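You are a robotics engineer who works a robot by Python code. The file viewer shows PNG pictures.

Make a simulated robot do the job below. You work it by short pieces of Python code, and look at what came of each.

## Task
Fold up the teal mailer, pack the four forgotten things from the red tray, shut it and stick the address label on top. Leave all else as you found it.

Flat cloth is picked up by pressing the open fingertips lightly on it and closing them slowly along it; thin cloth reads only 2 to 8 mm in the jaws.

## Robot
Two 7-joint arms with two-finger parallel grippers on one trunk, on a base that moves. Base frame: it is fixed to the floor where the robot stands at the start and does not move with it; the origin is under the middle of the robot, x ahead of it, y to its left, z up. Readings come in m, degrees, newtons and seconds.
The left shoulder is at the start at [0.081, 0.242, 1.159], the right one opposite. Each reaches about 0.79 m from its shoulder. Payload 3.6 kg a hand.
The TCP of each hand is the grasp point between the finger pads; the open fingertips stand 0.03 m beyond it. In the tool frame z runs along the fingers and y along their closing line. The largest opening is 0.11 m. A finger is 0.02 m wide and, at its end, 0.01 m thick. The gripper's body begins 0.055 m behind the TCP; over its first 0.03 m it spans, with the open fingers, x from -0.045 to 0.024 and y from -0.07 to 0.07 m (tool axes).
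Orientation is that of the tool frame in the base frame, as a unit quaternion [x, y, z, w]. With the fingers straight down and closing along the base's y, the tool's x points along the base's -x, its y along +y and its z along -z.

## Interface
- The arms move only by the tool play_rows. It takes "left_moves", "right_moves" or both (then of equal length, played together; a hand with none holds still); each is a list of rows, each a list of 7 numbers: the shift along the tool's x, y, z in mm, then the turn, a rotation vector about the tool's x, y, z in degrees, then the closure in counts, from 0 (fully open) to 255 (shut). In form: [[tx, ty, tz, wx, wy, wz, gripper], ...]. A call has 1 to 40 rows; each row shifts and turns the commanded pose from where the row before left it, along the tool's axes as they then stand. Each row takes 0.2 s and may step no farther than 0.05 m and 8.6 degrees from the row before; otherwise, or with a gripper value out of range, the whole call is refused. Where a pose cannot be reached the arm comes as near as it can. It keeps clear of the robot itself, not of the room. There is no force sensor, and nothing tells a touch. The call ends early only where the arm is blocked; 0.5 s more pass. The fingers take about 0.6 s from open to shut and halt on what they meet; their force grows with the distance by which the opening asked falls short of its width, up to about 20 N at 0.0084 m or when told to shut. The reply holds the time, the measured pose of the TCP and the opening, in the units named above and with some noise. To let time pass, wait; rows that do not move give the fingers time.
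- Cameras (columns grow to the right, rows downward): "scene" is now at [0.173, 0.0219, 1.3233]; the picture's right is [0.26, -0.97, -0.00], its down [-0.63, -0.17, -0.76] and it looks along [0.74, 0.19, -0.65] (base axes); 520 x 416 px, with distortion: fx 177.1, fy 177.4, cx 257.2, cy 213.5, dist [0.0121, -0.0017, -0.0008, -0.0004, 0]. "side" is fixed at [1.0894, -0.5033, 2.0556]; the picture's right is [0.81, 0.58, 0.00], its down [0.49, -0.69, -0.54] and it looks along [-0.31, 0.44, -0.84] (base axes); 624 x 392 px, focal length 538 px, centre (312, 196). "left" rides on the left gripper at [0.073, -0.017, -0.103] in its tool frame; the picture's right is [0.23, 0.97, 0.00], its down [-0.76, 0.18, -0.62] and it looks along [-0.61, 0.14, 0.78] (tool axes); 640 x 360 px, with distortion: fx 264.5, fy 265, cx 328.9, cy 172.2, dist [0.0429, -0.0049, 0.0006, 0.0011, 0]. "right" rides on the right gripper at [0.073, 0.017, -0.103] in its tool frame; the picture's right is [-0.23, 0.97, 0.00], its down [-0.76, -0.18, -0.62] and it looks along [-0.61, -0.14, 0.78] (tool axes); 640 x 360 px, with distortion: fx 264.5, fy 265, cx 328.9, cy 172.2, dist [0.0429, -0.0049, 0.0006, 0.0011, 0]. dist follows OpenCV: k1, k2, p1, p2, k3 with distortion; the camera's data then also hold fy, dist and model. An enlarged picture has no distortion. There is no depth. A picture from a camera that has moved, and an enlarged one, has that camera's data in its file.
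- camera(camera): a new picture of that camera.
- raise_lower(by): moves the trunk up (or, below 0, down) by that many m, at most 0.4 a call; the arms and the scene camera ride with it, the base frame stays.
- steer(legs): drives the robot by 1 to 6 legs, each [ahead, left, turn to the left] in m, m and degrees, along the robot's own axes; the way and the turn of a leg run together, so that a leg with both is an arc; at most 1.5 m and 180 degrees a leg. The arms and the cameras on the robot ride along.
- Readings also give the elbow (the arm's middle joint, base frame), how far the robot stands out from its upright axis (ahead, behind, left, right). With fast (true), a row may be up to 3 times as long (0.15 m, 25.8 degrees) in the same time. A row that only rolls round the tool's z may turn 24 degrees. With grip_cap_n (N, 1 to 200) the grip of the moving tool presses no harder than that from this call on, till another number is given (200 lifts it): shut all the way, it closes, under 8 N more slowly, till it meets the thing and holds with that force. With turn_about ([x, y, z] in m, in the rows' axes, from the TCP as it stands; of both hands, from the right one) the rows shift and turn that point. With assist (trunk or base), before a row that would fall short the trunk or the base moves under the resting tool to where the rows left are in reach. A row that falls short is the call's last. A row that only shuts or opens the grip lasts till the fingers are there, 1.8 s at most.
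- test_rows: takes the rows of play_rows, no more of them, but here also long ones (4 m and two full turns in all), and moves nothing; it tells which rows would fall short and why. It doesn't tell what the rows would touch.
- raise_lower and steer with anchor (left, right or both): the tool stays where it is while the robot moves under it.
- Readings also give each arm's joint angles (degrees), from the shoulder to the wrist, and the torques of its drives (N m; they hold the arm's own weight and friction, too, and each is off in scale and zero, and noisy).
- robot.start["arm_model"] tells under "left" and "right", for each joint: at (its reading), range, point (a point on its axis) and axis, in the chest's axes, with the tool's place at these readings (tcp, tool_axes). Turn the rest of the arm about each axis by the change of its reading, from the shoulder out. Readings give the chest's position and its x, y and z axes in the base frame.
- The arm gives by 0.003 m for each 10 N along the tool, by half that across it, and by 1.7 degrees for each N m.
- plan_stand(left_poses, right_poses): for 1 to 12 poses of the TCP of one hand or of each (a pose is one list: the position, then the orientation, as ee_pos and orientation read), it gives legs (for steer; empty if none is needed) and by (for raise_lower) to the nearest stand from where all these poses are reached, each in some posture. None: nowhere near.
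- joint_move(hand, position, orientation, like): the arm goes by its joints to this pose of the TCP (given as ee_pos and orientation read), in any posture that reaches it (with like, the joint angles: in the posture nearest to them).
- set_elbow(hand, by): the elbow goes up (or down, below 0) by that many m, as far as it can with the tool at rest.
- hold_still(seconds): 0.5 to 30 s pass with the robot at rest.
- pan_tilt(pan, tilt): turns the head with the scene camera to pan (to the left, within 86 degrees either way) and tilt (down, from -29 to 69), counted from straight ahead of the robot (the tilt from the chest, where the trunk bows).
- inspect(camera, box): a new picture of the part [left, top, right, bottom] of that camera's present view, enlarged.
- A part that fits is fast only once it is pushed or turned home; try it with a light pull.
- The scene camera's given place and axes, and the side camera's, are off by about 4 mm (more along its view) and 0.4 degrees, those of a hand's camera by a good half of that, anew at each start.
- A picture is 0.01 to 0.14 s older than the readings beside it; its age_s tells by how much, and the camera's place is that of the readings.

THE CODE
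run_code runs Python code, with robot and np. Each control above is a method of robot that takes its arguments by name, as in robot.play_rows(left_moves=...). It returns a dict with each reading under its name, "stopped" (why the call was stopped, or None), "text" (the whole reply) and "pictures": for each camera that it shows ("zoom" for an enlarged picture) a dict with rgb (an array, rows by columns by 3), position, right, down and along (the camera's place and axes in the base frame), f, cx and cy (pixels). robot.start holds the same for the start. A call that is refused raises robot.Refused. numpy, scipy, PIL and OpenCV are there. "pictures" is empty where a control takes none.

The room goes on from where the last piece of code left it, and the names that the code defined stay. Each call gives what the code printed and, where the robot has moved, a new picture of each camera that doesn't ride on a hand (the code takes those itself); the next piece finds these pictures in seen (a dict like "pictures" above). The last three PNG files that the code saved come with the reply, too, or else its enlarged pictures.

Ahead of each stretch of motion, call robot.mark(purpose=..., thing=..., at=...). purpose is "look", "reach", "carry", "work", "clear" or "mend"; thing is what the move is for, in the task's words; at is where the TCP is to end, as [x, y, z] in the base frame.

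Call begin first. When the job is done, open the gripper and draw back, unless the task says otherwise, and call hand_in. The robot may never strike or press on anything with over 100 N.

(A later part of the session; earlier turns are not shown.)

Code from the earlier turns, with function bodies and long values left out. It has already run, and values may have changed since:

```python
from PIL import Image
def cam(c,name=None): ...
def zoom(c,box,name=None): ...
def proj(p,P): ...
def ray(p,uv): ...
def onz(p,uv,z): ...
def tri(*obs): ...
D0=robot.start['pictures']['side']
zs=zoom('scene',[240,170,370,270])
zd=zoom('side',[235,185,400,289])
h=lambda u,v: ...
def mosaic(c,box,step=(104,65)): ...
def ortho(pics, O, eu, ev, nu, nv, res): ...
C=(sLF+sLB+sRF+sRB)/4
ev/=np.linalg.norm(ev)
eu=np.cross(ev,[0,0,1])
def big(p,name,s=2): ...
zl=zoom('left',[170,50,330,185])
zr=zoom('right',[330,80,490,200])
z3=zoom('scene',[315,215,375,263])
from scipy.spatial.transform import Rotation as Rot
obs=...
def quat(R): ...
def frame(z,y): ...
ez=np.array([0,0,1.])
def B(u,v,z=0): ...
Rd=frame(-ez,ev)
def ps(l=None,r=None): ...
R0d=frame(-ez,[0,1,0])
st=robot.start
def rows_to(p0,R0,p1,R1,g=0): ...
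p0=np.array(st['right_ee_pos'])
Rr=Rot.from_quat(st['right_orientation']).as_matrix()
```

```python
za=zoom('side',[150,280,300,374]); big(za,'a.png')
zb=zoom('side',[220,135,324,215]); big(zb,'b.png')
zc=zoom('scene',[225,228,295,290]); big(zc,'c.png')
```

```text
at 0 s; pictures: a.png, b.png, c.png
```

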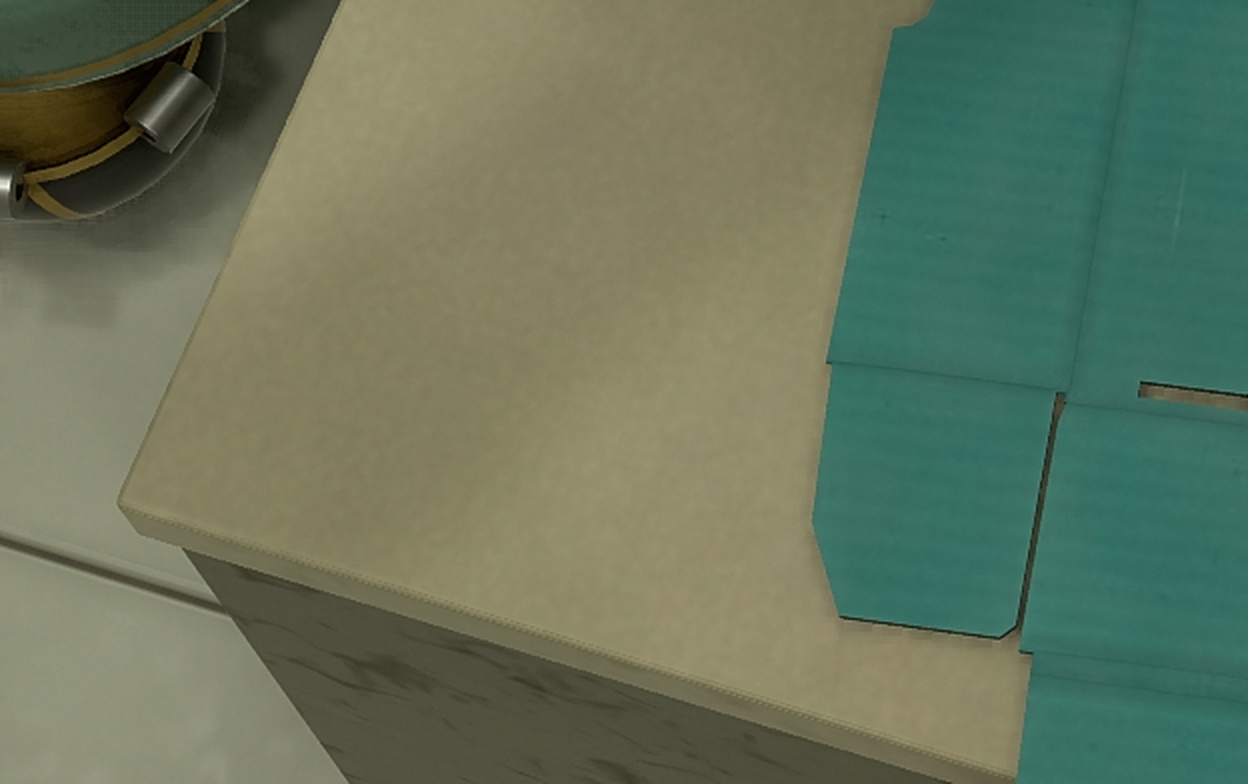

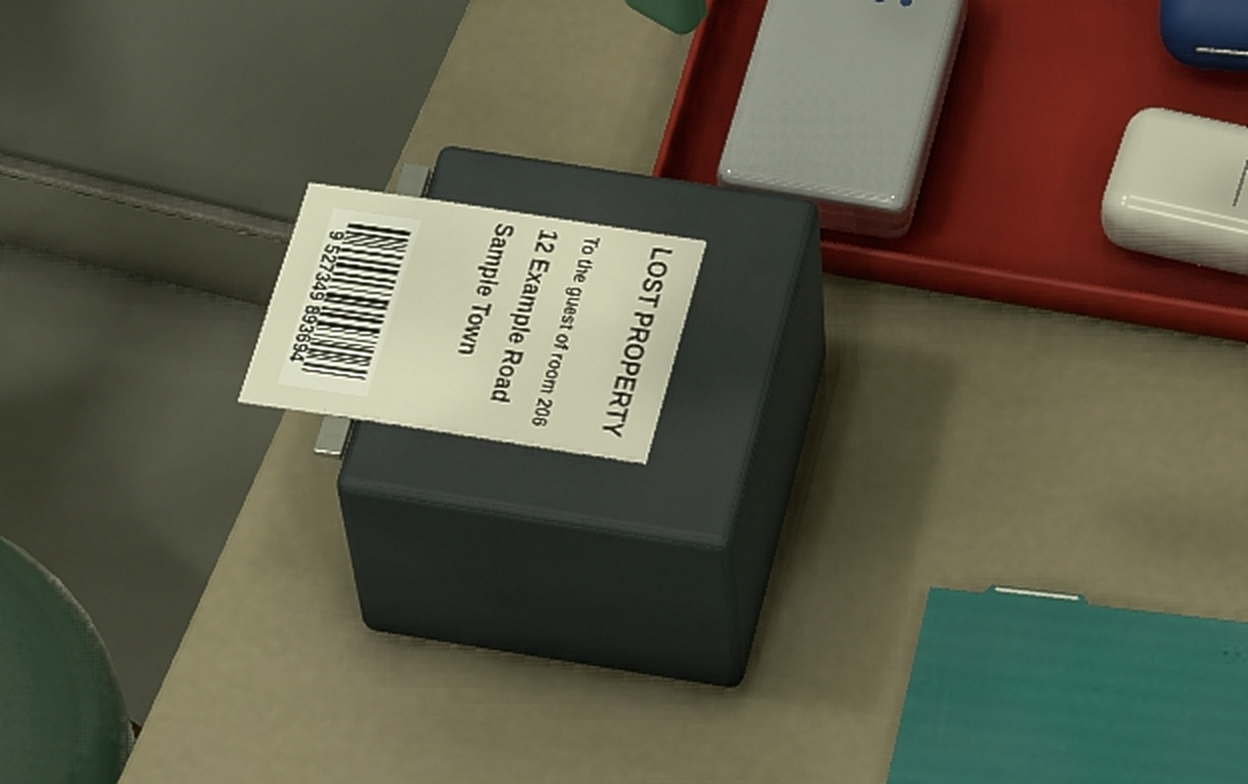

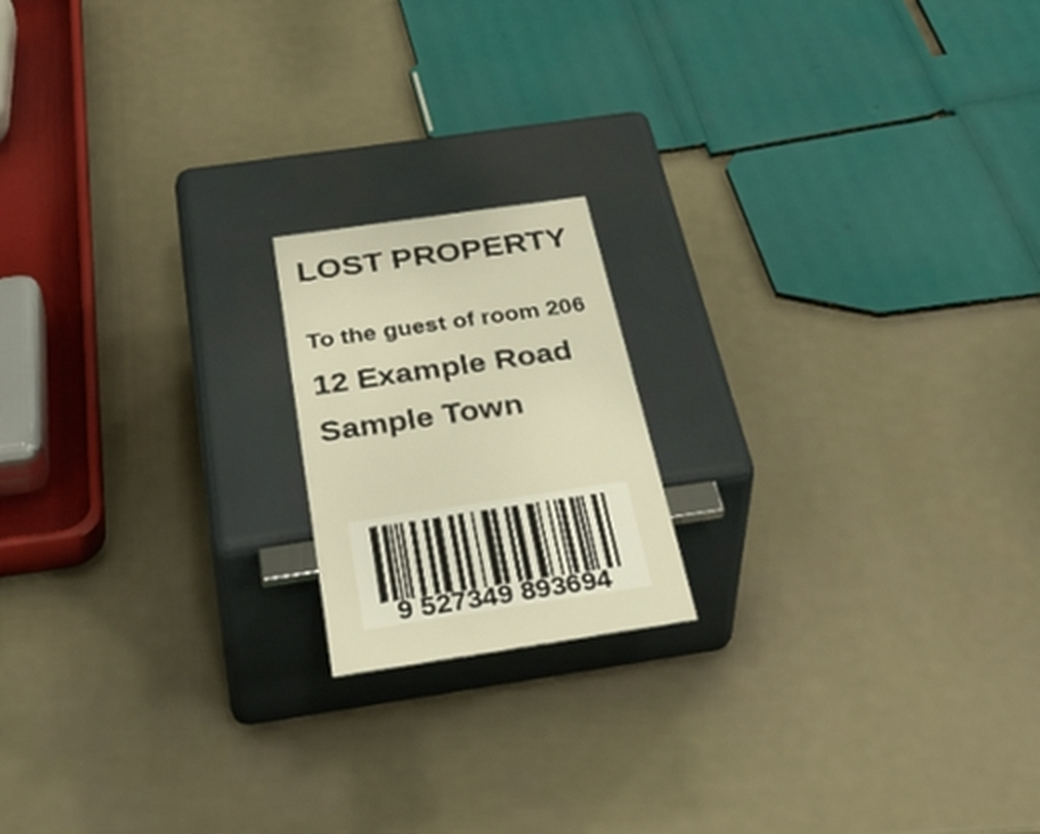

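```python
ze=zoom('scene',[140,215,240,290]); big(ze,'a.png')
zf=zoom('side',[265,85,369,180]); big(zf,'b.png')
zg=zoom('scene',[310,175,430,295]); big(zg,'c.png')
```

```text
at 0 s; pictures: a.png, b.png, c.png
```

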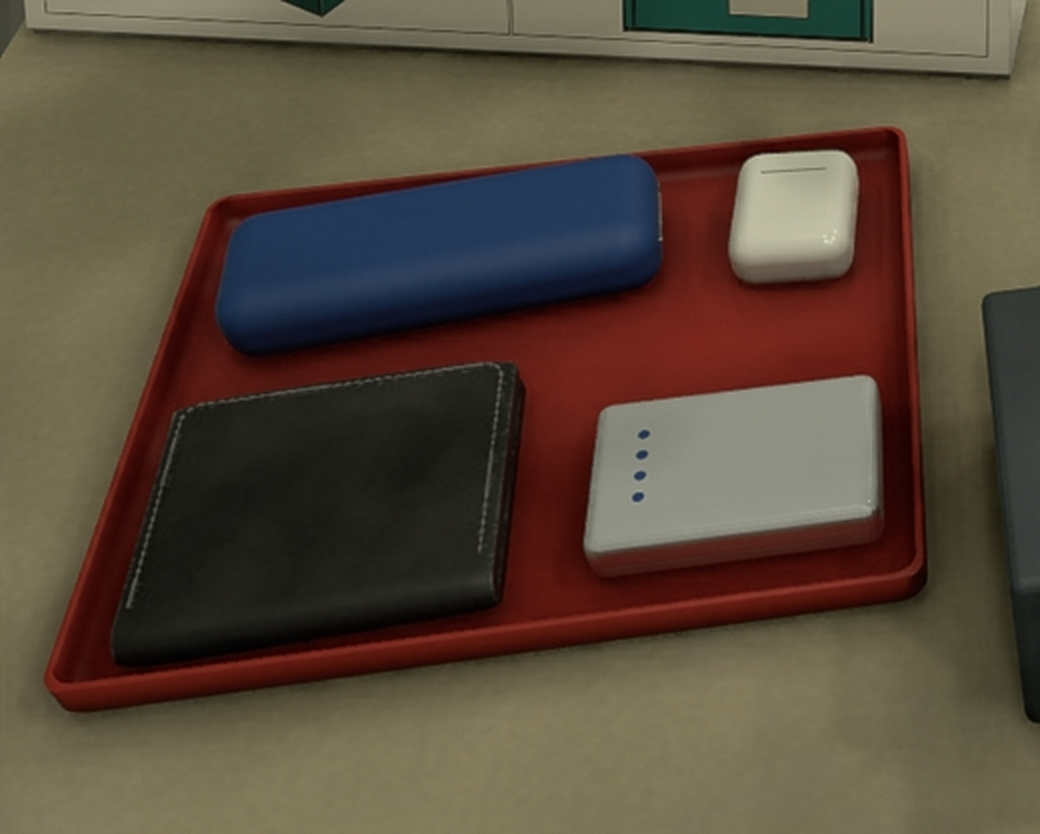

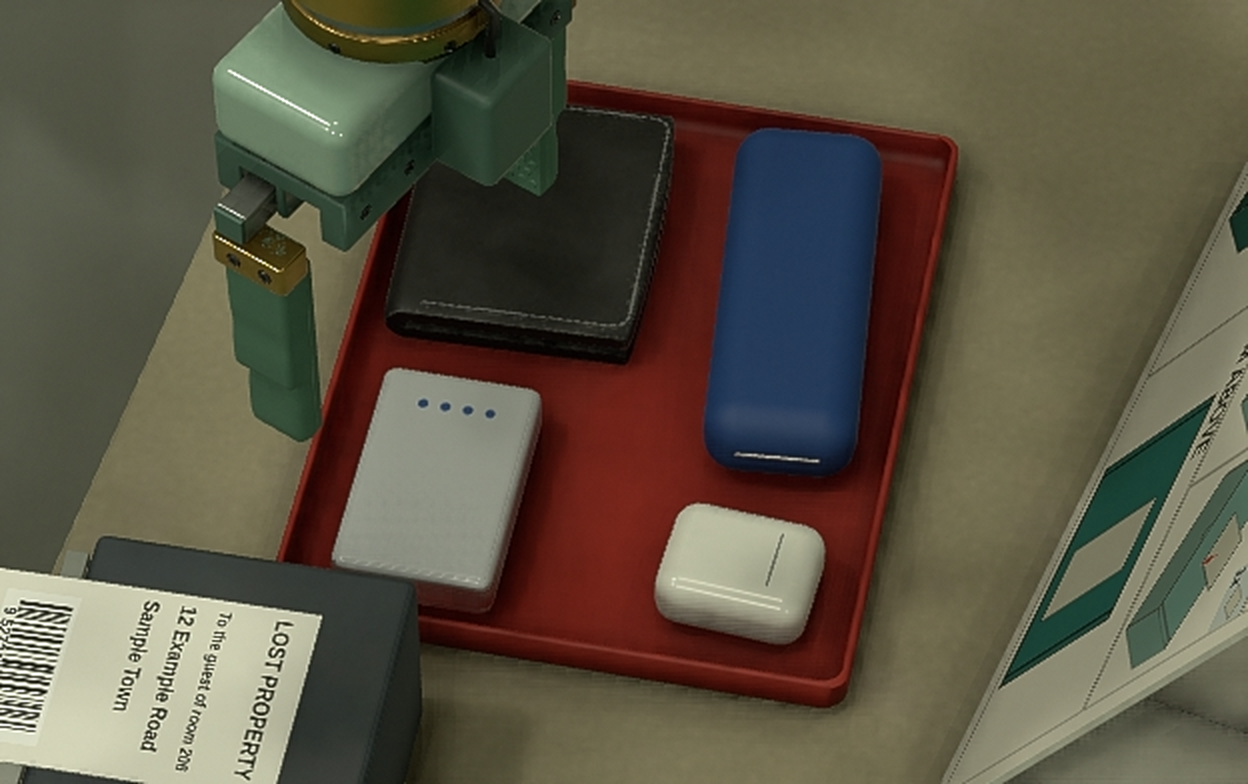

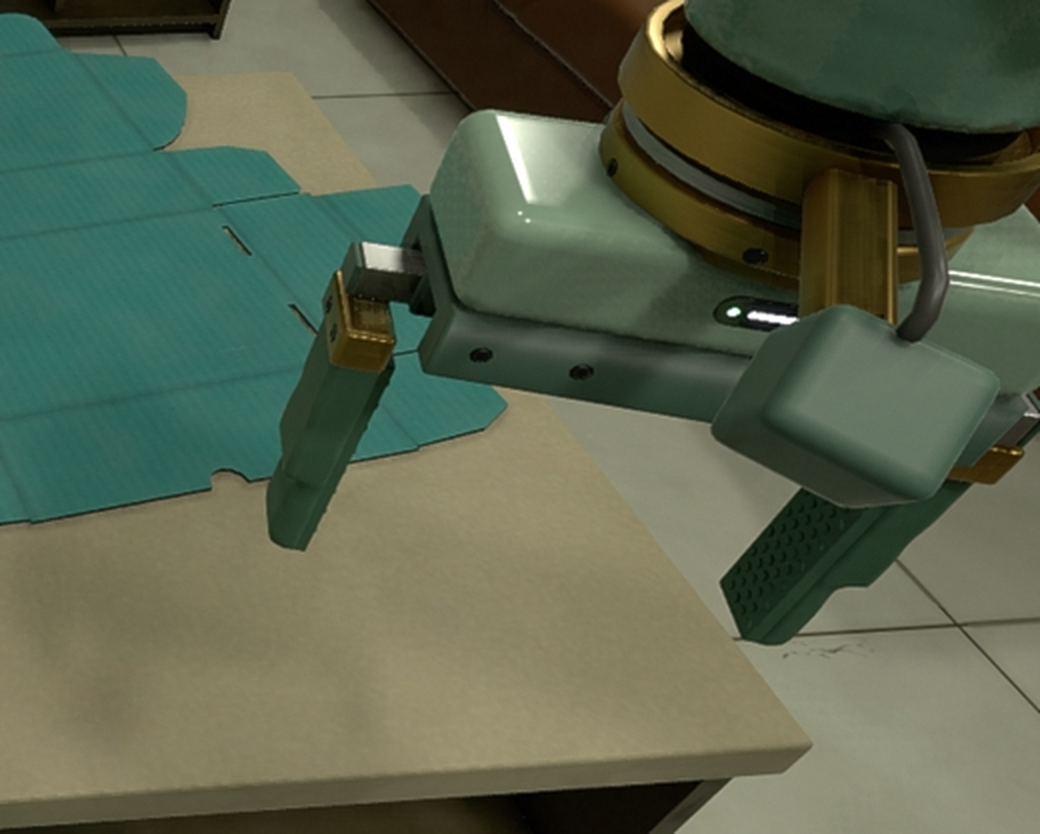

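```python
def T(n,*o):
    X,e=tri(*o); print(n,X.round(4),[list(a) for a in e]); return X
K=T('corner',(za,h(118,503)),(zg,h(811,745)))
print('corner z.8',onz(za,h(118,503),.8),onz(zg,h(811,745),.8))
print('far right',onz(zg,h(292,72),.8),'right edge',onz(za,h(1015,772),.8),'front edge',onz(za,h(341,0),.8),onz(zb,h(470,0),.8),onz(zg,h(0,800),.8))
lab=[T('lab FL',(zb,h(309,183)),(zc,h(332,677))),T('lab FR',(zb,h(238,403)),(zc,h(697,619))),T('lab BR',(zb,h(646,464)),(zc,h(585,196))),T('lab BL',(zb,h(706,241)),(zc,h(273,238)))]
T('lip R',(zb,h(315,453)),(zc,h(723,516)))
T('disp top BR',(zb,h(730,545)),(zc,h(645,113)));T('disp top FR',(zb,h(338,482)),(zc,h(753,468)));T('disp top BL',(zb,h(819,203)),(zc,h(177,173)));T('disp bot FR',(zb,h(367,629)),(zc,h(731,647)))
print(onz(zb,h(742,687),.8))
T('pb dot1',(ze,h(644,434)),(zf,h(490,413)));T('pb dot4',(ze,h(638,497)),(zf,h(423,403)))
T('bud line L',(ze,h(762,172)),(zf,h(783,534)));T('bud line R',(ze,h(826,168)),(zf,h(767,585)))
T('wallet st',(ze,h(481,553)),(zf,h(422,302)));T('wallet st2',(ze,h(500,367)),(zf,h(628,324)));T('wallet st3',(ze,h(183,414)),(zf,h(668,119)))
T('case hinge1',(ze,h(660,193)),(zf,h(819,461)));T('case hinge2',(ze,h(661,241)),(zf,h(735,454)))
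T('tray BR',(ze,h(903,128)),(zf,h(846,685)));T('tray BL',(ze,h(212,200)),(zf,h(956,140)))
```

```text
corner [ 0.5719 -0.3765  0.7962] [[np.float64(4.1), np.float64(-1.2)], [np.float64(3.0), np.float64(1.5)]]
corner z.8 [ 0.57195154 -0.37870469  0.8       ] [ 0.57005488 -0.37162549  0.8       ]
far right [ 1.11320386 -0.18922596  0.8       ] right edge [ 0.82562898 -0.29037064  0.8       ] front edge [ 0.51878408 -0.22697674  0.8       ] [0.3602517  0.23462762 0.8       ] [ 0.45176326 -0.02217592  0.8       ]
lab FL [0.4091 0.114  0.8765] [[np.float64(2.3), np.float64(-2.1)], [np.float64(3.3), np.float64(2.4)]]
lab FR [0.441  0.0452 0.8757] [[np.float64(2.7), np.float64(-2.0)], [np.float64(3.4), np.float64(2.5)]]
lab BR [0.5442 0.0928 0.877 ] [[np.float64(2.0), np.float64(-1.9)], [np.float64(2.4), np.float64(1.6)]]
lab BL [0.5123 0.1613 0.8777] [[np.float64(1.7), np.float64(-1.9)], [np.float64(2.3), np.float64(1.5)]]
lip R [0.4676 0.045  0.874 ] [[np.float64(2.0), np.float64(-1.5)], [np.float64(2.4), np.float64(1.7)]]
disp top BR [0.5771 0.0855 0.8742] [[np.float64(0.9), np.float64(-0.8)], [np.float64(0.9), np.float64(0.5)]]
disp top FR [0.4797 0.0405 0.8759] [[np.float64(2.3), np.float64(-1.7)], [np.float64(2.7), np.float64(1.9)]]
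disp top BL [0.5283 0.1919 0.8742] [[np.float64(1.4), np.float64(-1.6)], [np.float64(1.8), np.float64(1.2)]]
disp bot FR [0.4801 0.0404 0.8023] [[np.float64(2.2), np.float64(-1.6)], [np.float64(2.4), np.float64(1.8)]]
[0.5763311  0.08588934 0.8       ]
pb dot1 [0.4819 0.2955 0.8274] [[np.float64(1.9), np.float64(1.2)], [np.float64(1.2), np.float64(-1.8)]]
pb dot4 [0.4597 0.2857 0.827 ] [[np.float64(2.1), np.float64(1.3)], [np.float64(1.3), np.float64(-1.9)]]
bud line L [0.5982 0.3085 0.8309] [[np.float64(1.5), np.float64(0.9)], [np.float64(1.1), np.float64(-1.7)]]
bud line R [0.6062 0.2866 0.831 ] [[np.float64(1.2), np.float64(0.8)], [np.float64(1.0), np.float64(-1.4)]]
wallet st [0.4304 0.3242 0.8248] [[np.float64(1.7), np.float64(1.0)], [np.float64(1.0), np.float64(-1.5)]]
wallet st2 [0.4968 0.3586 0.8242] [[np.float64(0.9), np.float64(0.4)], [np.float64(0.5), np.float64(-0.8)]]
wallet st3 [0.4521 0.4482 0.8251] [[np.float64(1.4), np.float64(0.7)], [np.float64(0.6), np.float64(-1.3)]]
case hinge1 [0.5869 0.3474 0.8217] [[np.float64(0.1), np.float64(0.0)], [np.float64(0.2), np.float64(-0.2)]]
case hinge2 [0.5621 0.3321 0.8248] [[np.float64(1.6), np.float64(0.9)], [np.float64(1.1), np.float64(-1.7)]]
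tray BR [0.6469 0.2749 0.8171] [[np.float64(0.3), np.float64(0.1)], [np.float64(0.3), np.float64(-0.4)]]
tray BL [0.5423 0.5073 0.8193] [[np.float64(2.2), np.float64(1.1)], [np.float64(1.0), np.float64(-2.2)]]
at 0 s; pictures: none, as the robot has not moved
```

```python
lib = r'''
import numpy as np, cv2
from scipy.spatial.transform import Rotation as Rot, Slerp
from scipy.interpolate import PchipInterpolator
from scipy.optimize import least_squares
from PIL import Image
rad=np.radians; deg=np.degrees
def rv(a,d): 
    a=np.array(a,float); return Rot.from_rotvec(a/np.linalg.norm(a)*rad(d)).as_matrix()
def unit(a): a=np.array(a,float); return a/np.linalg.norm(a)
AM=robot.start['arm_model']
def fk(hand,q,chest):
    m=AM[hand]; R=np.eye(3); t=np.zeros(3); pts=[]; axs=[]
    for i in range(7):
        a=unit(m['axis'][i]); p=np.array(m['point'][i])
        pts.append(R@p+t); axs.append(R@a)
        th=rad(q[i]-m['at'][i]); Kx=np.array([[0,-a[2],a[1]],[a[2],0,-a[0]],[-a[1],a[0],0]])
        Ri=np.eye(3)+np.sin(th)*Kx+(1-np.cos(th))*Kx@Kx
        t=R@(p-Ri@p)+t; R=R@Ri
    cp,cR=chest
    return cR@(R@np.array(m['tcp'])+t)+cp, cR@R@np.array(m['tool_axes']).T, np.array(pts)@cR.T+cp, np.array(axs)@cR.T
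def ik(hand,p,R,q0,chest,iters=60):
    lo,hi=np.array(AM[hand]['range']).T; q=np.array(q0,float); mid=(lo+hi)/2
    for it in range(iters):
        P,Q,pts,axs=fk(hand,q,chest)
        e=np.r_[p-P,0.2*Rot.from_matrix(R@Q.T).as_rotvec()]
        J=np.r_[np.cross(axs,P-pts).T,0.2*axs.T]
        x=(q-mid)/(hi-lo)*2; W=1/(1+20*x**8)
        Jp=(W[:,None]*J.T)@np.linalg.inv(J@(W[:,None]*J.T)+1e-4*np.eye(6))
        dq=Jp@e+(np.eye(7)-Jp@J)@(-0.05*x**5)*(it<iters-10)
        dq*=min(1,0.25/max(np.abs(dq).max(),1e-9))
        q=np.clip(q+deg(dq),lo,hi)
        if np.linalg.norm(e)<2e-4 and it>8: break
    P,Q,pts,_=fk(hand,q,chest)
    return q,np.linalg.norm(p-P),deg(np.linalg.norm(Rot.from_matrix(R@Q.T).as_rotvec())),pts
# ---- box model (u away, v left, z up; origin: centre of the base's top face)
Hd,Wd=0.0765,0.1175
def panels(a):
    g=lambda k:a.get(k,0.0); out={}
    def hinge(T,p,ax,d):
        R=rv(ax,d); p=np.array(list(p)+[0.]); return (T[0]@R,T[0]@(p-R@p)+T[1])
    def put(n,T,pl): out[n]=np.c_[np.array(pl,float),np.zeros(len(pl))]@T[0].T+T[1]
    I=(np.eye(3),np.zeros(3)); put('base',I,[(-Hd,-Wd),(Hd,-Wd),(Hd,Wd),(-Hd,Wd)])
    F=hinge(I,(-Hd,0),(0,1,0),g('F')); put('F',F,[(-Hd,-.1155),(-Hd,.1155),(-.147,.1155),(-.147,-.1155)])
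    Bk=hinge(I,(Hd,0),(0,-1,0),g('B')); put('B',Bk,[(Hd,-.1155),(Hd,.1155),(.148,.1155),(.148,-.1155)])
    Ld=hinge(Bk,(.148,0),(0,-1,0),g('lid')); put('lid',Ld,[(.148,-.1072),(.148,.1072),(.297,.1072),(.297,-.1072)])
    Tk=hinge(Ld,(.297,0),(0,-1,0),g('tuck')); put('tuck',Tk,[(.297,-.102),(.297,.102),(.342,.102),(.356,.096),(.3615,.083),(.3615,-.083),(.356,-.096),(.342,-.102)])
    for s,n in((1,'L'),(-1,'R')):
        m=lambda pl:[(x,s*y) for x,y in pl]
        put('eF'+n,hinge(F,(0,s*.1155),(s,0,0),g('eF'+n)),m([(-.080,.1155),(-.080,.184),(-.0835,.1875),(-.129,.1875),(-.142,.163),(-.1455,.1155)]))
        put('eB'+n,hinge(Bk,(0,s*.1155),(s,0,0),g('eB'+n)),m([(.080,.1155),(.080,.184),(.0835,.1875),(.129,.1875),(.142,.163),(.1455,.1155)]))
        put('d'+n,hinge(Ld,(0,s*.1072),(s,0,0),g('d'+n)),m([(.1505,.1072),(.1525,.119),(.160,.131),(.183,.151),(.214,.169),(.268,.169),(.290,.1072)]))
        S=hinge(I,(0,s*Wd),(s,0,0),g('S'+n)); put('S'+n,S,m([(-.0775,Wd),(.0775,Wd),(.0775,.1895),(-.0775,.1895)]))
        Br=hinge(S,(0,s*.1895),(s,0,0),g('I'+n)/2); put('br'+n,Br,m([(-.0735,.1895),(.0735,.1895),(.0735,.1955),(-.0735,.1955)]))
        put('I'+n,hinge(Br,(0,s*.1955),(s,0,0),g('I'+n)/2),m([(-.0735,.1955),(.0735,.1955),(.0708,.265),(-.0708,.265)]))
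    return out
class BF:
    def __init__(s,x,y,hd,z=0.8015): s.c=np.array([x,y,z]); s.hd=hd; s.R=rv([0,0,1],hd)
    def p(s,u,v,z=0): return s.c+s.R@np.array([u,v,z],float)
    def d(s,u,v,z=0): return s.R@np.array([u,v,z],float)
    def inv(s,P): return (np.array(P)-s.c)@s.R
    def polys(s,a): return {k:v@s.R.T+s.c for k,v in panels(a).items()}
def dpoly(P,poly):
    n=unit(np.cross(poly[1]-poly[0],poly[2]-poly[0])); hgt=(P-poly[0])@n; c=poly.mean(0); ins=np.ones(len(P),bool); best=np.full(len(P),9.)
    for a,b in zip(poly,np.roll(poly,-1,0)):
        e=b-a; t=np.clip((P-a)@e/(e@e),0,1); best=np.minimum(best,np.linalg.norm(P-a-t[:,None]*e,axis=1))
        m=np.cross(n,e); m*=np.sign(m@(c-a)); ins&=((P-a)@m>=0)
    return np.where(ins,np.abs(hgt),best)
def boxpts(lo,hi,st=0.004):
    g=[np.linspace(a,b,max(2,int((b-a)/st)+1)) for a,b in zip(lo,hi)]
    X=np.stack(np.meshgrid(*g,indexing='ij'),-1); m=np.zeros(X.shape[:3],bool); m[[0,-1]]=1; m[:,[0,-1]]=1; m[:,:,[0,-1]]=1
    return X[m]
def cyl(r,z0,z1): return np.array([[r*np.cos(t),r*np.sin(t),z] for t in np.linspace(0,6.283,40) for z in np.arange(z0,z1,0.006)])
_body={}
def handpts(hand,w):
    if hand not in _body:
        s=-1 if hand=='left' else 1
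        _body[hand]=np.r_[boxpts((-.024,-.066,-.11),(.024,.066,-.055)),boxpts((-.045,-.02,-.105),(-.024,.02,-.055)),cyl(.043,-.14,-.11),cyl(.048,-.235,-.14),boxpts((.055,s*.017-.022,-.135),(.103,s*.017+.022,-.092))]
    f=np.r_[boxpts((-.01,w/2,0.005),(.01,w/2+.010,.03),.002),boxpts((-.01,w/2,-.055),(.01,w/2+.016,.005),.003)]
    return np.r_[f,f*[1,-1,1]],_body[hand]
def clear(hand,p,R,w,polys):
    f,b=handpts(hand,w); f=f@R.T+p; b=b@R.T+p
    df={k:dpoly(f,v).min() for k,v in polys.items()}; db={k:dpoly(b,v).min() for k,v in polys.items()}
    fm=lambda d:' '.join('%s:%.0f'%(k,d[k]*1e3) for k in sorted(d,key=d.get)[:3])
    return 'fing '+fm(df)+' | body '+fm(db)
def overlay(p,polys,name=None,s=2,col=(255,255,0),extra=None):
    im=np.array(Image.fromarray(p['rgb']).resize((int(p['rgb'].shape[1]*s),int(p['rgb'].shape[0]*s)),Image.LANCZOS))
    for k,v in polys.items():
        if (((v-p['position'])@p['along'])<0.02).any(): continue
        pts=np.concatenate([np.linspace(a,b,6) for a,b in zip(v,np.roll(v,-1,0))])
        cv2.polylines(im,[np.int32(np.clip(proj(p,pts)*s-0.5,-1e4,1e4)*16)],True,col,1,cv2.LINE_AA,4)
    if extra is not None:
        for uv in proj(p,extra)*s: cv2.circle(im,(int(uv[0]),int(uv[1])),1,(255,0,0),-1)
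    if name: Image.fromarray(im).save(name)
    return im
'''
open('lib1.py','w').write(lib); exec(lib)
K=np.array([0.571,-0.376,0.8]); tn=unit([0.9455,0.3256,0]); tt=np.array([-tn[1],tn[0],0])
table=np.array([K,K+0.573*tn,K+0.573*tn+1.06*tt,K+1.06*tt])
disp=np.array([[0.479,0.040,.876],[0.577,0.0855,.876],[0.528,0.192,.876],[0.430,0.1465,.876]])
b0=BF(0.7873,-0.0585,27.8)
chest0=(np.array(st['chest position']),np.array(st['chest axes']).T)
for hd_ in('left','right'):
    P,Q,_,_=fk(hd_,st[hd_+'_joint angles'],chest0); print(P.round(4),st[hd_+'_ee_pos'])
def topview(bfs,name='a.png'):
    im=np.full((900,1000,3),255,np.uint8); f=lambda P:np.int32(np.c_[(0.35-P[:,1])*1000,(1.2-P[:,0])*1000])
    cv2.polylines(im,[f(table)],True,(0,0,0),2); cv2.polylines(im,[f(disp)],True,(0,0,0),2)
    for b,c in bfs:
        for v in b.polys({}).values(): cv2.polylines(im,[f(v)],True,c,1)
    Image.fromarray(im).save(name)
b1=BF(0.640,-0.212,-1)
def bpath(s): 
    return BF(b0.c[0]+(b1.c[0]-b0.c[0])*(0.35*s+0.65*s*s),b0.c[1]+(b1.c[1]-b0.c[1])*(1.35*s-0.35*s*s),b0.hd+(b1.hd-b0.hd)*s)
dl=np.concatenate([np.linspace(a,b,30) for a,b in zip(disp,np.roll(disp,-1,0))]); dl[:,2]=0.8015
print([round(min(dpoly(dl,v).min() for v in bpath(s).polys({}).values())*1e3) for s in np.linspace(0,1,11)])
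topview([(b0,(0,160,160)),(b1,(200,0,0))])
overlay(D0,{**b0.polys({}),'t':table,'d':disp},'b.png')
```

```text
[0.5265 0.1951 1.048 ] [0.5272, 0.1953, 1.0465]
[ 0.4282 -0.1363  1.0643] [0.4295, -0.1353, 1.0632]
[38, 44, 41, 38, 35, 31, 27, 24, 23, 25, 27]
at 0 s; pictures: a.png, b.png
```

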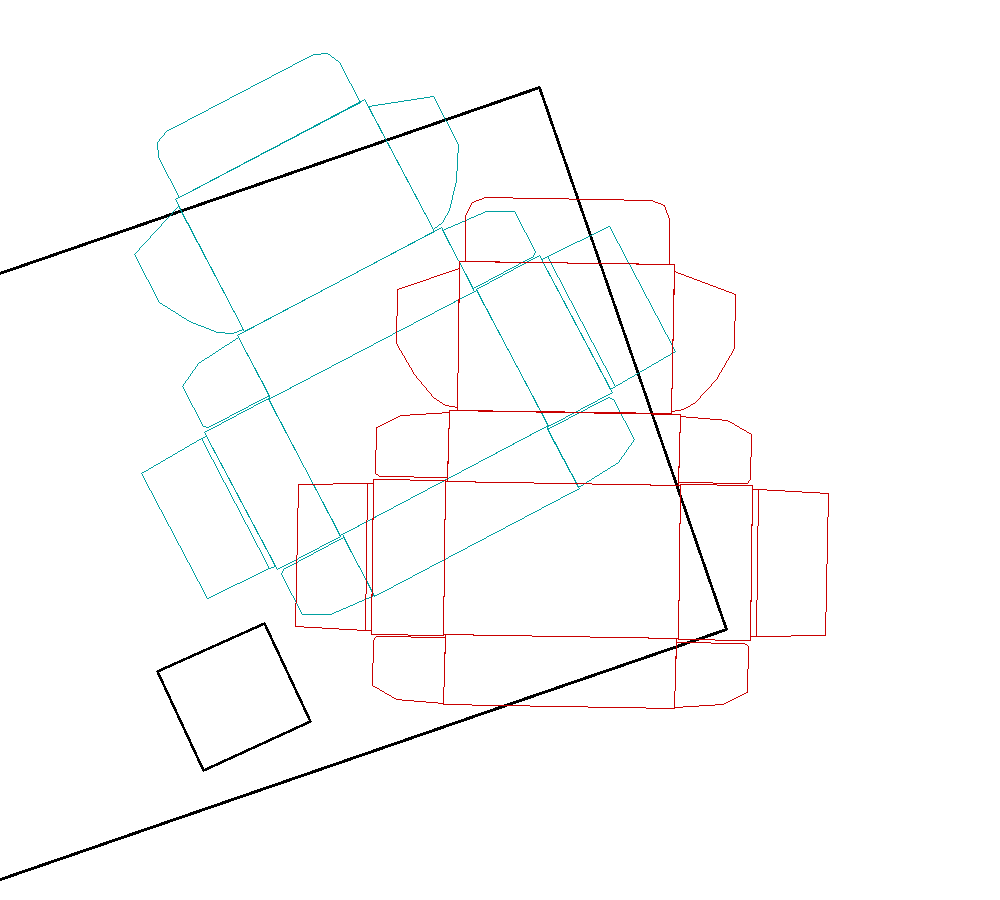

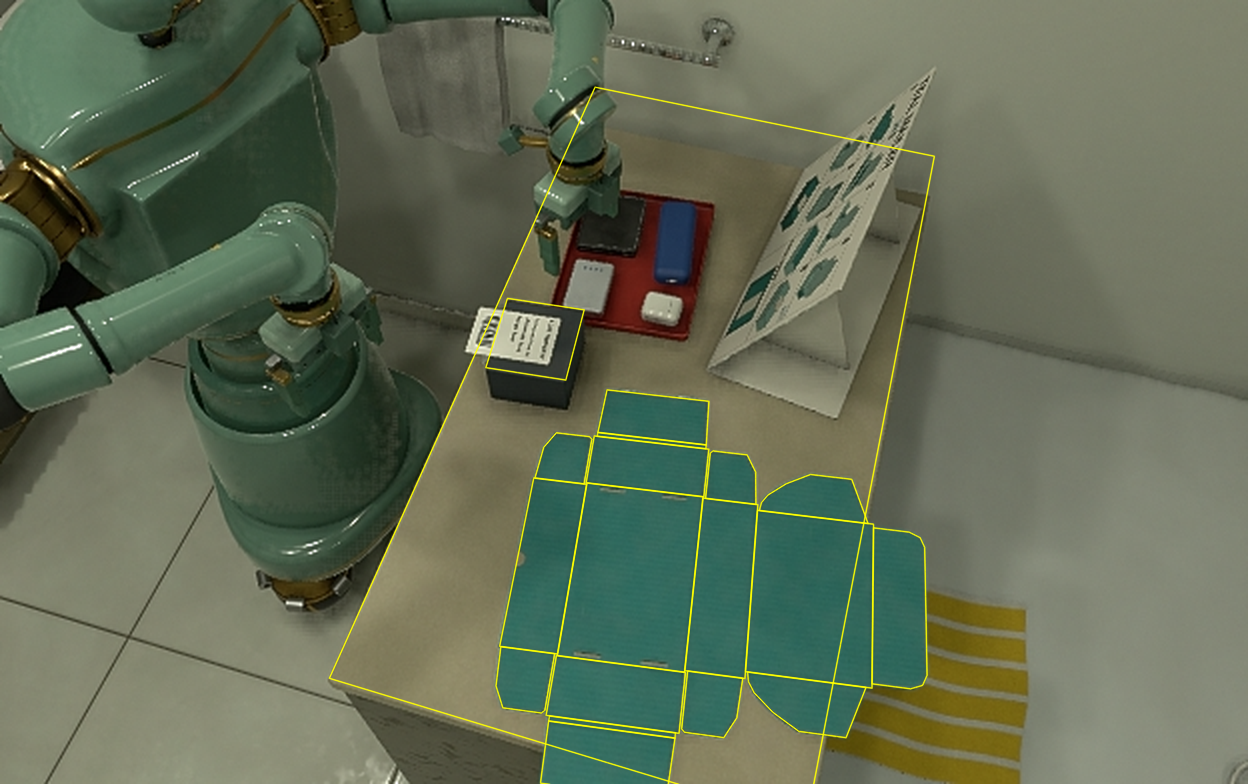

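```python
def fr(z,x):
    z=unit(z); x=np.array(x,float); x=unit(x-z*(x@z)); return np.c_[x,np.cross(z,x),z]
def KP(b,tip,R):  # fingertip point and rotation in box frame -> TCP pose in base frame
    Rw=b.R@R; return b.p(*tip)-0.03*Rw[:,2],Rw
def lidpose(th,yaw,sgn=1,r=0.172,v=-0.127):
    z=np.array([np.sin(rad(yaw)),np.cos(rad(yaw)),0]); R=fr(z,[-sgn,0,0]); H=rv([0,-1,0],th)
    return np.array([Hd,v,0])+H@np.array([r,0,0]),H@R
def holdR(pitch): return fr([np.sin(rad(pitch)),0,-np.cos(rad(pitch))],[-1,0,0])
def chest_at(x,y,hd,dz=0):
    R=rv([0,0,1],hd); return (np.array([x,y,0])+R@np.array([0.063,0,1.162+dz]),R@chest0[1])
def trace(hand,poses,chest,q0,verbose=True,sub=4):
    q=np.array(q0,float); prev=fk(hand,q,chest)[:2]; worst=0
    for i,(p,R) in enumerate(poses):
        sl=Slerp([0,1],Rot.from_matrix([prev[1],R])); w=0
        for s in np.linspace(0,1,sub+1)[1:]:
            q,ep,er,pts=ik(hand,prev[0]+(p-prev[0])*s,sl(s).as_matrix(),q,chest,25); w=max(w,ep+er*0.003)
        prev=(p,R); worst=max(worst,w)
        if verbose: print(i,q.round(0),'err %.3f'%w,'reach %.2f'%np.linalg.norm(pts[5]-pts[1]),'elbow',pts[3].round(2))
    return worst
b1=BF(0.643,-0.206,-1)
Rf=fr([0.5,0.6,-0.62],[-1,0,0])
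for sgn in(1,-1):
  for stand in [(0.17,-0.27,10),(0.19,-0.27,15)]:
    print(sgn,stand)
    Rf=fr([0.5,0.6,-0.62],[-1,0,0.0]) if sgn==1 else fr([0.5,0.6,-0.62],[0,0,1])
    seq=[KP(b1,(0.1,-0.35,0.1),lidpose(0,30,sgn)[1])]+[KP(b1,*lidpose(t,y,sgn)) for t,y in[(0,35),(40,20),(80,0),(115,-15)]]+[KP(b1,(-0.135,-0.07,-0.015),Rf),KP(b1,(-0.05,-0.07,0.05),Rf)]
    trace('right',seq,chest_at(*stand),st['right_joint angles'])
print('left')
trace('left',[KP(b0,(-0.02,0.05,0),holdR(25)),KP(b1,(-0.02,0.05,0),holdR(25)),KP(b1,(-0.02,0.05,0),holdR(0))],chest_at(0.17,-0.27,10),st['left_joint angles'])
```

```text
1 (0.17, -0.27, 10)
0 [   9.   31.   25.   85.  -90.   86. -172.] err 0.079 reach 0.48 elbow [ 0.34 -0.66  0.9 ]
1 [  38.   10.    0.   50.  -90.   57. -172.] err 0.116 reach 0.57 elbow [ 0.47 -0.52  0.9 ]
2 [  39.   13.    3.   60.  -90.   80. -172.] err 0.232 reach 0.55 elbow [ 0.47 -0.54  0.91]
3 [  32.   28.   -7.   90.  -90.   81. -172.] err 0.288 reach 0.47 elbow [ 0.45 -0.61  0.91]
4 [ 103.   72. -127.  126. -126.  -18. -167.] err 0.298 reach 0.33 elbow [ 0.46 -0.76  1.15]
5 [ -28.   -1.  -14.  138. -164.   66. -172.] err 0.082 reach 0.27 elbow [ 0.12 -0.51  0.9 ]
6 [  32.   49.  -58.  139. -164.   69.  -98.] err 0.121 reach 0.26 elbow [ 0.43 -0.69  0.96]
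1 (0.19, -0.27, 15)
0 [ 170.  147. -146.   92.  -82.   82. -172.] err 0.115 reach 0.46 elbow [ 0.32 -0.68  0.91]
1 [ 170.  147. -147.   93.  -88.   43. -172.] err 0.429 reach 0.46 elbow [ 0.32 -0.68  0.91]
2 [ 170.  147. -147.   96.  -78.   59. -172.] err 0.449 reach 0.45 elbow [ 0.32 -0.68  0.91]
3 [ 170.  147. -147.  108.  -83.   73. -172.] err 0.462 reach 0.40 elbow [ 0.32 -0.68  0.91]
4 [ 170.  147. -147.  128.  -89.   69. -172.] err 0.454 reach 0.32 elbow [ 0.32 -0.68  0.91]
5 [ -37.   -4.  -11.  141. -164.   60. -172.] err 0.068 reach 0.26 elbow [ 0.12 -0.51  0.93]
6 [  11.   49.  -41.  144. -164.   71. -105.] err 0.125 reach 0.24 elbow [ 0.42 -0.69  0.94]
-1 (0.17, -0.27, 10)
0 [ 164.  118. -147.   92. -164.  -67. -172.] err 0.296 reach 0.46 elbow [ 0.31 -0.78  1.03]
1 [ 170.  142. -147.   88. -164.  -59. -172.] err 0.628 reach 0.47 elbow [ 0.27 -0.71  0.93]
2 [ 170.  147. -147.   83. -164.  -85. -172.] err 0.606 reach 0.49 elbow [ 0.26 -0.69  0.91]
3 [ 170.  147. -147.   94. -164. -106. -172.] err 0.537 reach 0.45 elbow [ 0.26 -0.69  0.91]
4 [ 170.  147. -147.  115. -164. -125. -172.] err 0.483 reach 0.37 elbow [ 0.26 -0.69  0.91]
5 [ 170.  147. -147.  144. -164. -164.  -70.] err 0.498 reach 0.24 elbow [ 0.26 -0.69  0.91]
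6 [ 170.  147. -147.  144. -164. -164.  -53.] err 0.537 reach 0.24 elbow [ 0.26 -0.69  0.91]
-1 (0.19, -0.27, 15)
0 [ 156.  122. -147.   90. -164.  -69. -172.] err 0.206 reach 0.46 elbow [ 0.34 -0.76  1.02]
1 [ 170.  146. -147.   82. -164.  -64. -172.] err 0.564 reach 0.49 elbow [ 0.32 -0.68  0.92]
2 [ 170.  147. -147.   81. -164.  -87. -172.] err 0.540 reach 0.49 elbow [ 0.32 -0.68  0.91]
3 [ 170.  147. -147.   94. -164. -108. -172.] err 0.472 reach 0.45 elbow [ 0.32 -0.68  0.91]
4 [ 170.  147. -147.  120. -164. -132. -172.] err 0.421 reach 0.35 elbow [ 0.32 -0.68  0.91]
5 [ 170.  147. -147.  144. -164. -164.  -72.] err 0.472 reach 0.24 elbow [ 0.32 -0.68  0.91]
6 [ 170.  147. -147.  144. -164. -164.  -57.] err 0.492 reach 0.24 elbow [ 0.32 -0.68  0.91]
left
0 [ 74.  25. -81.  84.  72. -96. 109.] err 0.000 reach 0.48 elbow [0.46 0.13 1.04]
1 [  69.   23.  -87.  112.   68. -104.  110.] err 0.000 reach 0.38 elbow [0.44 0.12 1.01]
2 [  77.   17.  -87.   92.  102. -106.   98.] err 0.000 reach 0.46 elbow [0.48 0.09 1.04]
at 0 s; pictures: none, as the robot has not moved
```

```python
def rollz(R,a): return R@rv([0,0,1],a)
for stand in [(0.17,-0.27,10),(0.19,-0.27,15)]:
    print(stand); sgn=-1
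    Rf=fr([0.5,0.6,-0.62],[0,0,1])
    Rm=fr([0.3,0.5,-0.8],[0,-1,0])
    seq=[KP(b1,(0.0,-0.3,0.15),Rm),KP(b1,(0.15,-0.3,0.03),lidpose(0,35,sgn)[1])]+[KP(b1,*lidpose(t,y,sgn)) for t,y in[(0,35),(40,20),(80,0),(115,-15)]]+[KP(b1,(-0.135,-0.07,-0.015),Rf),KP(b1,(-0.05,-0.07,0.05),Rf)]
    Rs=fr([0.2,0.7,-0.7],[-1,0,0.5])
    seq+=[KP(b1,(0,-0.255,-0.015),Rs),KP(b1,(0,-0.11,0.12),Rs),KP(b1,(0,-0.11,0.01),holdR(0))]
    trace('right',seq,chest_at(*stand),st['right_joint angles'])
```

```text
(0.17, -0.27, 10)
0 [ 102.   95. -101.  136. -111.   54. -172.] err 0.206 reach 0.28 elbow [ 0.35 -0.8   1.15]
1 [ -66.  147.  -26.   79.   18. -163. -172.] err 0.301 reach 0.50 elbow [ 0.57 -0.63  1.2 ]
2 [ -66.  147.  -17.   76.   26. -154. -172.] err 0.520 reach 0.51 elbow [ 0.58 -0.62  1.19]
3 [ -66.  147.  -11.   62.   23. -164. -172.] err 0.503 reach 0.55 elbow [ 0.58 -0.62  1.19]
4 [ -66.  147.   -5.   60.    5. -164. -172.] err 0.434 reach 0.55 elbow [ 0.58 -0.62  1.19]
5 [ -66.  147.   -2.   69.    0. -164. -172.] err 0.583 reach 0.53 elbow [ 0.58 -0.62  1.19]
6 [ -66.  147.  -11.  113.   24. -164. -172.] err 0.782 reach 0.38 elbow [ 0.58 -0.62  1.19]
7 [ -66.  147.  -12.  112.   33. -164. -172.] err 0.769 reach 0.38 elbow [ 0.58 -0.62  1.19]
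8 [ -66.   90.  146.  132. -164. -117. -172.] err 0.737 reach 0.30 elbow [ 0.36 -0.8   1.19]
9 [ -66.  119.  115.  134. -164. -110. -172.] err 0.638 reach 0.29 elbow [ 0.5  -0.72  1.21]
10 [ -66.  146.  110.  137. -164. -164. -153.] err 0.504 reach 0.27 elbow [ 0.58 -0.6   1.24]
(0.19, -0.27, 15)
0 [   3.  139.  -37.  137. -132.  -16. -166.] err 0.105 reach 0.27 elbow [ 0.44 -0.68  1.38]
1 [ 170.  136. -147.   81. -164.  -75. -172.] err 0.360 reach 0.49 elbow [ 0.34 -0.72  0.95]
2 [ 170.  147. -147.   81. -164.  -65. -172.] err 0.565 reach 0.49 elbow [ 0.32 -0.68  0.91]
3 [ 170.  147. -147.   81. -164.  -87. -172.] err 0.540 reach 0.49 elbow [ 0.32 -0.68  0.91]
4 [ 170.  147. -147.   94. -164. -108. -172.] err 0.472 reach 0.45 elbow [ 0.32 -0.68  0.91]
5 [ 170.  147. -147.  120. -164. -132. -172.] err 0.421 reach 0.35 elbow [ 0.32 -0.68  0.91]
6 [ 170.  147. -147.  144. -164. -164.  -72.] err 0.472 reach 0.24 elbow [ 0.32 -0.68  0.91]
7 [ 170.  147. -147.  144. -164. -164.  -57.] err 0.492 reach 0.24 elbow [ 0.32 -0.68  0.91]
8 [ 170.  147. -147.  114. -164. -164. -172.] err 0.432 reach 0.38 elbow [ 0.32 -0.68  0.91]
9 [ 170.  147. -147.  144. -164. -164. -164.] err 0.424 reach 0.24 elbow [ 0.32 -0.68  0.91]
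10 [ 170.  133. -147.  140. -164. -164. -169.] err 0.493 reach 0.26 elbow [ 0.35 -0.72  0.96]
at 0 s; pictures: none, as the robot has not moved
```

```python
lib2=r'''
def rod(a,th):
    Kx=np.array([[0,-a[2],a[1]],[a[2],0,-a[0]],[-a[1],a[0],0]]); return np.eye(3)+np.sin(th)*Kx+(1-np.cos(th))*Kx@Kx
def sp1(w,u,v):
    u=u-w*(w@u); v=v-w*(w@v); return np.arctan2(w@np.cross(u,v),u@v)
def sp2(w1,w2,u,v):
    d=w1@w2; a=(d*(w2@u)-w1@v)/(d*d-1); b=(d*(w1@v)-w2@u)/(d*d-1); cr=np.cross(w1,w2)
    g2=(u@u-a*a-b*b-2*a*b*d)/(cr@cr)
    if g2<0: return []
    return [(sp1(w1,c,v),sp1(w2,u,c)) for c in (a*w1+b*w2+s*np.sqrt(g2)*cr for s in(1,-1))]
wrap=lambda x:(x+180)%360-180
def allik(hand,p,R,chest,q3s=np.arange(-140,141,10)):
    m=AM[hand]; A=[unit(a) for a in m['axis']]; Pt=np.array(m['point']); at=np.array(m['at']); lo,hi=np.array(m['range']).T
    cp,cR=chest; p=cR.T@(p-cp); R=cR.T@R; R0=np.array(m['tool_axes']).T; S=Pt[1]; W0=Pt[5]; E=Pt[3]
    W=p+R@R0.T@(W0-np.array(m['tcp'])); d=np.linalg.norm(W-S)
    g=np.linspace(20,144,200); Ws=[E+rod(A[3],rad(x-at[3]))@(W0-E) for x in g]; ds=np.linalg.norm(np.array(Ws)-S,axis=1)
    if d>ds.max() or d<ds.min(): return []
    q4=np.interp(-d,-ds,g); R4=rod(A[3],rad(q4-at[3])); W4=E+R4@(W0-E); out=[]
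    for q3 in q3s:
        R3=rod(A[2],rad(q3-at[2])); u=R3@(W4-S); u*=d/np.linalg.norm(u)
        for t1,t2 in sp2(A[0],A[1],u,W-S):
            q1,q2=wrap(deg(t1)+at[0]),wrap(deg(t2)+at[1])
            if not(lo[0]<q1<hi[0] and lo[1]<q2<hi[1]): continue
            R123=rod(A[0],t1)@rod(A[1],t2)@R3; Rw=(R123@R4).T@R@R0.T; el=cR@(S+R123@(E-S))+cp
            for t5,t6 in sp2(A[4],A[5],A[6],Rw@A[6]):
                R7=(rod(A[4],t5)@rod(A[5],t6)).T@Rw; x=unit(np.cross(A[6],[0,1,0.1])); t7=sp1(A[6],x,R7@x)
                out.append((np.array([q1,q2,q3,q4,wrap(deg(t5)+at[4]),wrap(deg(t6)+at[5]),wrap(deg(t7)+at[6])]),el))
    return out
def show(hand,poses,chest,sg,q3s=(-130,-105,-80,-55,-30)):
    for i,(p,R) in enumerate(poses):
        print(i,' | '.join('%s z%.2f'%(' '.join('%d'%x for x in q[2:]),el[2]) for q,el in allik(hand,p,R,chest,q3s) if q[5]*sg>0))
'''
open('lib2.py','w').write(lib2); exec(lib2)
ch=chest_at(0.18,-0.27,10)
for sgn in(1,-1):
    Rf=fr([0.5,0.6,-0.62],[-1,0,0.0]) if sgn==1 else fr([0.5,0.6,-0.62],[0,0,1])
    Rs=fr([0.2,0.7,-0.7],[-1,0,0.0]) if sgn==1 else fr([0.2,0.7,-0.7],[0,0,1])
    seq=[KP(b1,*lidpose(t,y,sgn)) for t,y in[(0,35),(40,20),(80,0),(115,-15)]]+[KP(b1,(-0.135,-0.07,-0.015),Rf),KP(b1,(-0.05,-0.07,0.05),Rf)]
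    seq+=[KP(b1,(0,-0.255,-0.015),Rs),KP(b1,(0,-0.11,0.12),Rs),KP(b1,(0,-0.11,0.01),holdR(0))]
    for sg in (1,-1):
        print('cam',sgn,'branch',sg); show('right',seq,ch,sg)
```

```text
cam 1 branch 1
0 -130 42 59 67 94 z1.02 | -105 42 38 57 101 z1.00 | -80 42 14 51 112 z0.97 | -55 42 -14 49 124 z0.95 | -30 42 -46 52 136 z0.93
1 -130 49 36 88 60 z1.06 | -105 49 18 79 69 z1.03 | -80 49 -2 74 80 z1.00 | -55 49 -25 72 90 z0.97 | -30 49 -52 76 100 z0.95
2 -130 84 16 68 34 z1.15 | -105 84 0 62 48 z1.10 | -80 84 -17 60 61 z1.06 | -55 84 -37 63 74 z1.02 | -30 84 -62 72 85 z0.97
3 -130 119 14 27 12 z1.16 | -105 119 -7 26 32 z1.12 | -80 119 -25 27 49 z1.10 | -55 119 -44 31 63 z1.06 | -30 119 -66 41 76 z1.01
4 -130 138 131 85 -48 z1.02 | -105 138 136 75 -64 z0.97 | -80 138 143 67 -80 z0.94 | -55 138 152 62 -100 z0.91 | -30 138 167 59 -137 z0.89
5 -130 140 154 68 -40 z1.12 | -105 140 161 67 -62 z1.05 | -80 140 167 68 -80 z0.99 | -55 140 171 71 -101 z0.94 | -30 140 174 80 -133 z0.87
6 -130 112 -48 16 174 z1.13 | -105 112 -64 21 -174 z1.11 | -80 112 -73 26 -170 z1.10 | -55 112 -82 32 -167 z1.08 | -30 112 -92 41 -166 z1.04
7 -130 130 -117 23 -90 z1.20 | -105 130 -117 36 -103 z1.14 | -80 130 -120 47 -111 z1.10 | -55 130 -124 59 -119 z1.05 | -30 130 -134 79 -133 z0.97
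8 -130 107 -105 62 -106 z1.20 | -105 107 -127 88 -117 z1.12 | -80 107 -149 111 -133 z1.04 | -55 107 178 138 -160 z0.96
cam 1 branch -1
0 -130 42 -83 -67 -48 z1.02 | -105 42 -110 -57 -47 z1.00 | -80 42 -138 -51 -40 z0.97 | -55 42 -168 -49 -29 z0.95 | -30 42 160 -52 -16 z0.93
1 -130 49 -91 -88 -67 z1.06 | -105 49 -116 -79 -64 z1.03 | -80 49 -140 -74 -58 z1.00 | -55 49 -165 -72 -48 z0.97 | -30 49 170 -76 -36 z0.95
2 -130 84 -126 -68 -107 z1.15 | -105 84 -146 -62 -97 z1.10 | -80 84 -165 -60 -85 z1.06 | -55 84 176 -63 -71 z1.02 | -30 84 157 -72 -54 z0.97
3 -130 119 -151 -27 -153 z1.16 | -105 119 -173 -26 -133 z1.12 | -80 119 168 -27 -116 z1.10 | -55 119 151 -31 -100 z1.06 | -30 119 134 -41 -81 z1.01
4 -130 138 0 -85 -178 z1.02 | -105 138 -1 -75 157 z0.97 | -80 138 0 -67 137 z0.94 | -55 138 5 -62 113 z0.91 | -30 138 20 -59 74 z0.89
5 -130 140 12 -68 177 z1.12 | -105 140 18 -67 154 z1.05 | -80 140 24 -68 137 z0.99 | -55 140 31 -71 118 z0.94 | -30 140 39 -80 91 z0.87
6 -130 112 140 -16 2 z1.13 | -105 112 126 -21 16 z1.11 | -80 112 119 -26 23 z1.10 | -55 112 114 -32 28 z1.08 | -30 112 108 -41 34 z1.04
7 -130 130 74 -23 101 z1.20 | -105 130 81 -36 95 z1.14 | -80 130 84 -47 93 z1.10 | -55 130 87 -59 92 z1.05 | -30 130 91 -79 92 z0.97
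8 -130 107 108 -62 107 z1.20 | -105 107 104 -88 113 z1.12 | -80 107 102 -111 118 z1.04 | -55 107 104 -138 125 z0.96
cam -1 branch 1
0 -130 42 59 67 -85 z1.02 | -105 42 38 57 -78 z1.00 | -80 42 14 51 -67 z0.97 | -55 42 -14 49 -55 z0.95 | -30 42 -46 52 -43 z0.93
1 -130 49 36 88 -119 z1.06 | -105 49 18 79 -110 z1.03 | -80 49 -2 74 -99 z1.00 | -55 49 -25 72 -89 z0.97 | -30 49 -52 76 -79 z0.95
2 -130 84 16 68 -145 z1.15 | -105 84 0 62 -131 z1.10 | -80 84 -17 60 -118 z1.06 | -55 84 -37 63 -105 z1.02 | -30 84 -62 72 -94 z0.97
3 -130 119 14 27 -167 z1.16 | -105 119 -7 26 -146 z1.12 | -80 119 -25 27 -130 z1.10 | -55 119 -44 31 -116 z1.06 | -30 119 -66 41 -103 z1.01
4 -130 138 131 85 69 z1.02 | -105 138 136 75 52 z0.97 | -80 138 143 67 37 z0.94 | -55 138 152 62 16 z0.91 | -30 138 167 59 -19 z0.89
5 -130 140 154 68 76 z1.12 | -105 140 161 67 55 z1.05 | -80 140 167 68 37 z0.99 | -55 140 171 71 16 z0.94 | -30 140 174 80 -16 z0.87
6 -130 112 -48 16 -84 z1.13 | -105 112 -64 21 -73 z1.11 | -80 112 -73 26 -69 z1.10 | -55 112 -82 32 -66 z1.08 | -30 112 -92 41 -65 z1.04
7 -130 130 -117 23 10 z1.20 | -105 130 -117 36 -2 z1.14 | -80 130 -119 47 -10 z1.10 | -55 130 -124 59 -18 z1.05 | -30 130 -134 79 -32 z0.97
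8 -130 107 -105 62 -106 z1.20 | -105 107 -127 88 -117 z1.12 | -80 107 -149 111 -133 z1.04 | -55 107 178 138 -160 z0.96
cam -1 branch -1
0 -130 42 -83 -67 131 z1.02 | -105 42 -110 -57 132 z1.00 | -80 42 -138 -51 139 z0.97 | -55 42 -168 -49 150 z0.95 | -30 42 160 -52 163 z0.93
1 -130 49 -91 -88 112 z1.06 | -105 49 -116 -79 115 z1.03 | -80 49 -140 -74 121 z1.00 | -55 49 -165 -72 131 z0.97 | -30 49 170 -76 143 z0.95
2 -130 84 -126 -68 72 z1.15 | -105 84 -146 -62 82 z1.10 | -80 84 -165 -60 94 z1.06 | -55 84 176 -63 108 z1.02 | -30 84 157 -72 125 z0.97
3 -130 119 -151 -27 26 z1.16 | -105 119 -173 -26 46 z1.12 | -80 119 168 -27 63 z1.10 | -55 119 151 -31 79 z1.06 | -30 119 134 -41 98 z1.01
4 -130 138 0 -85 -61 z1.02 | -105 138 -1 -75 -85 z0.97 | -80 138 0 -67 -105 z0.94 | -55 138 5 -62 -129 z0.91 | -30 138 20 -59 -167 z0.89
5 -130 140 12 -68 -65 z1.12 | -105 140 18 -67 -87 z1.05 | -80 140 24 -68 -105 z0.99 | -55 140 31 -71 -124 z0.94 | -30 140 39 -80 -150 z0.87
6 -130 112 140 -16 103 z1.13 | -105 112 126 -21 117 z1.11 | -80 112 119 -26 124 z1.10 | -55 112 114 -32 129 z1.08 | -30 112 108 -41 135 z1.04
7 -130 130 74 -23 -157 z1.20 | -105 130 81 -36 -163 z1.14 | -80 130 84 -47 -165 z1.10 | -55 130 87 -59 -166 z1.05 | -30 130 91 -79 -166 z0.97
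8 -130 107 108 -62 107 z1.20 | -105 107 104 -88 113 z1.12 | -80 107 102 -111 118 z1.04 | -55 107 104 -138 125 z0.96
at 0 s; pictures: none, as the robot has not moved
```

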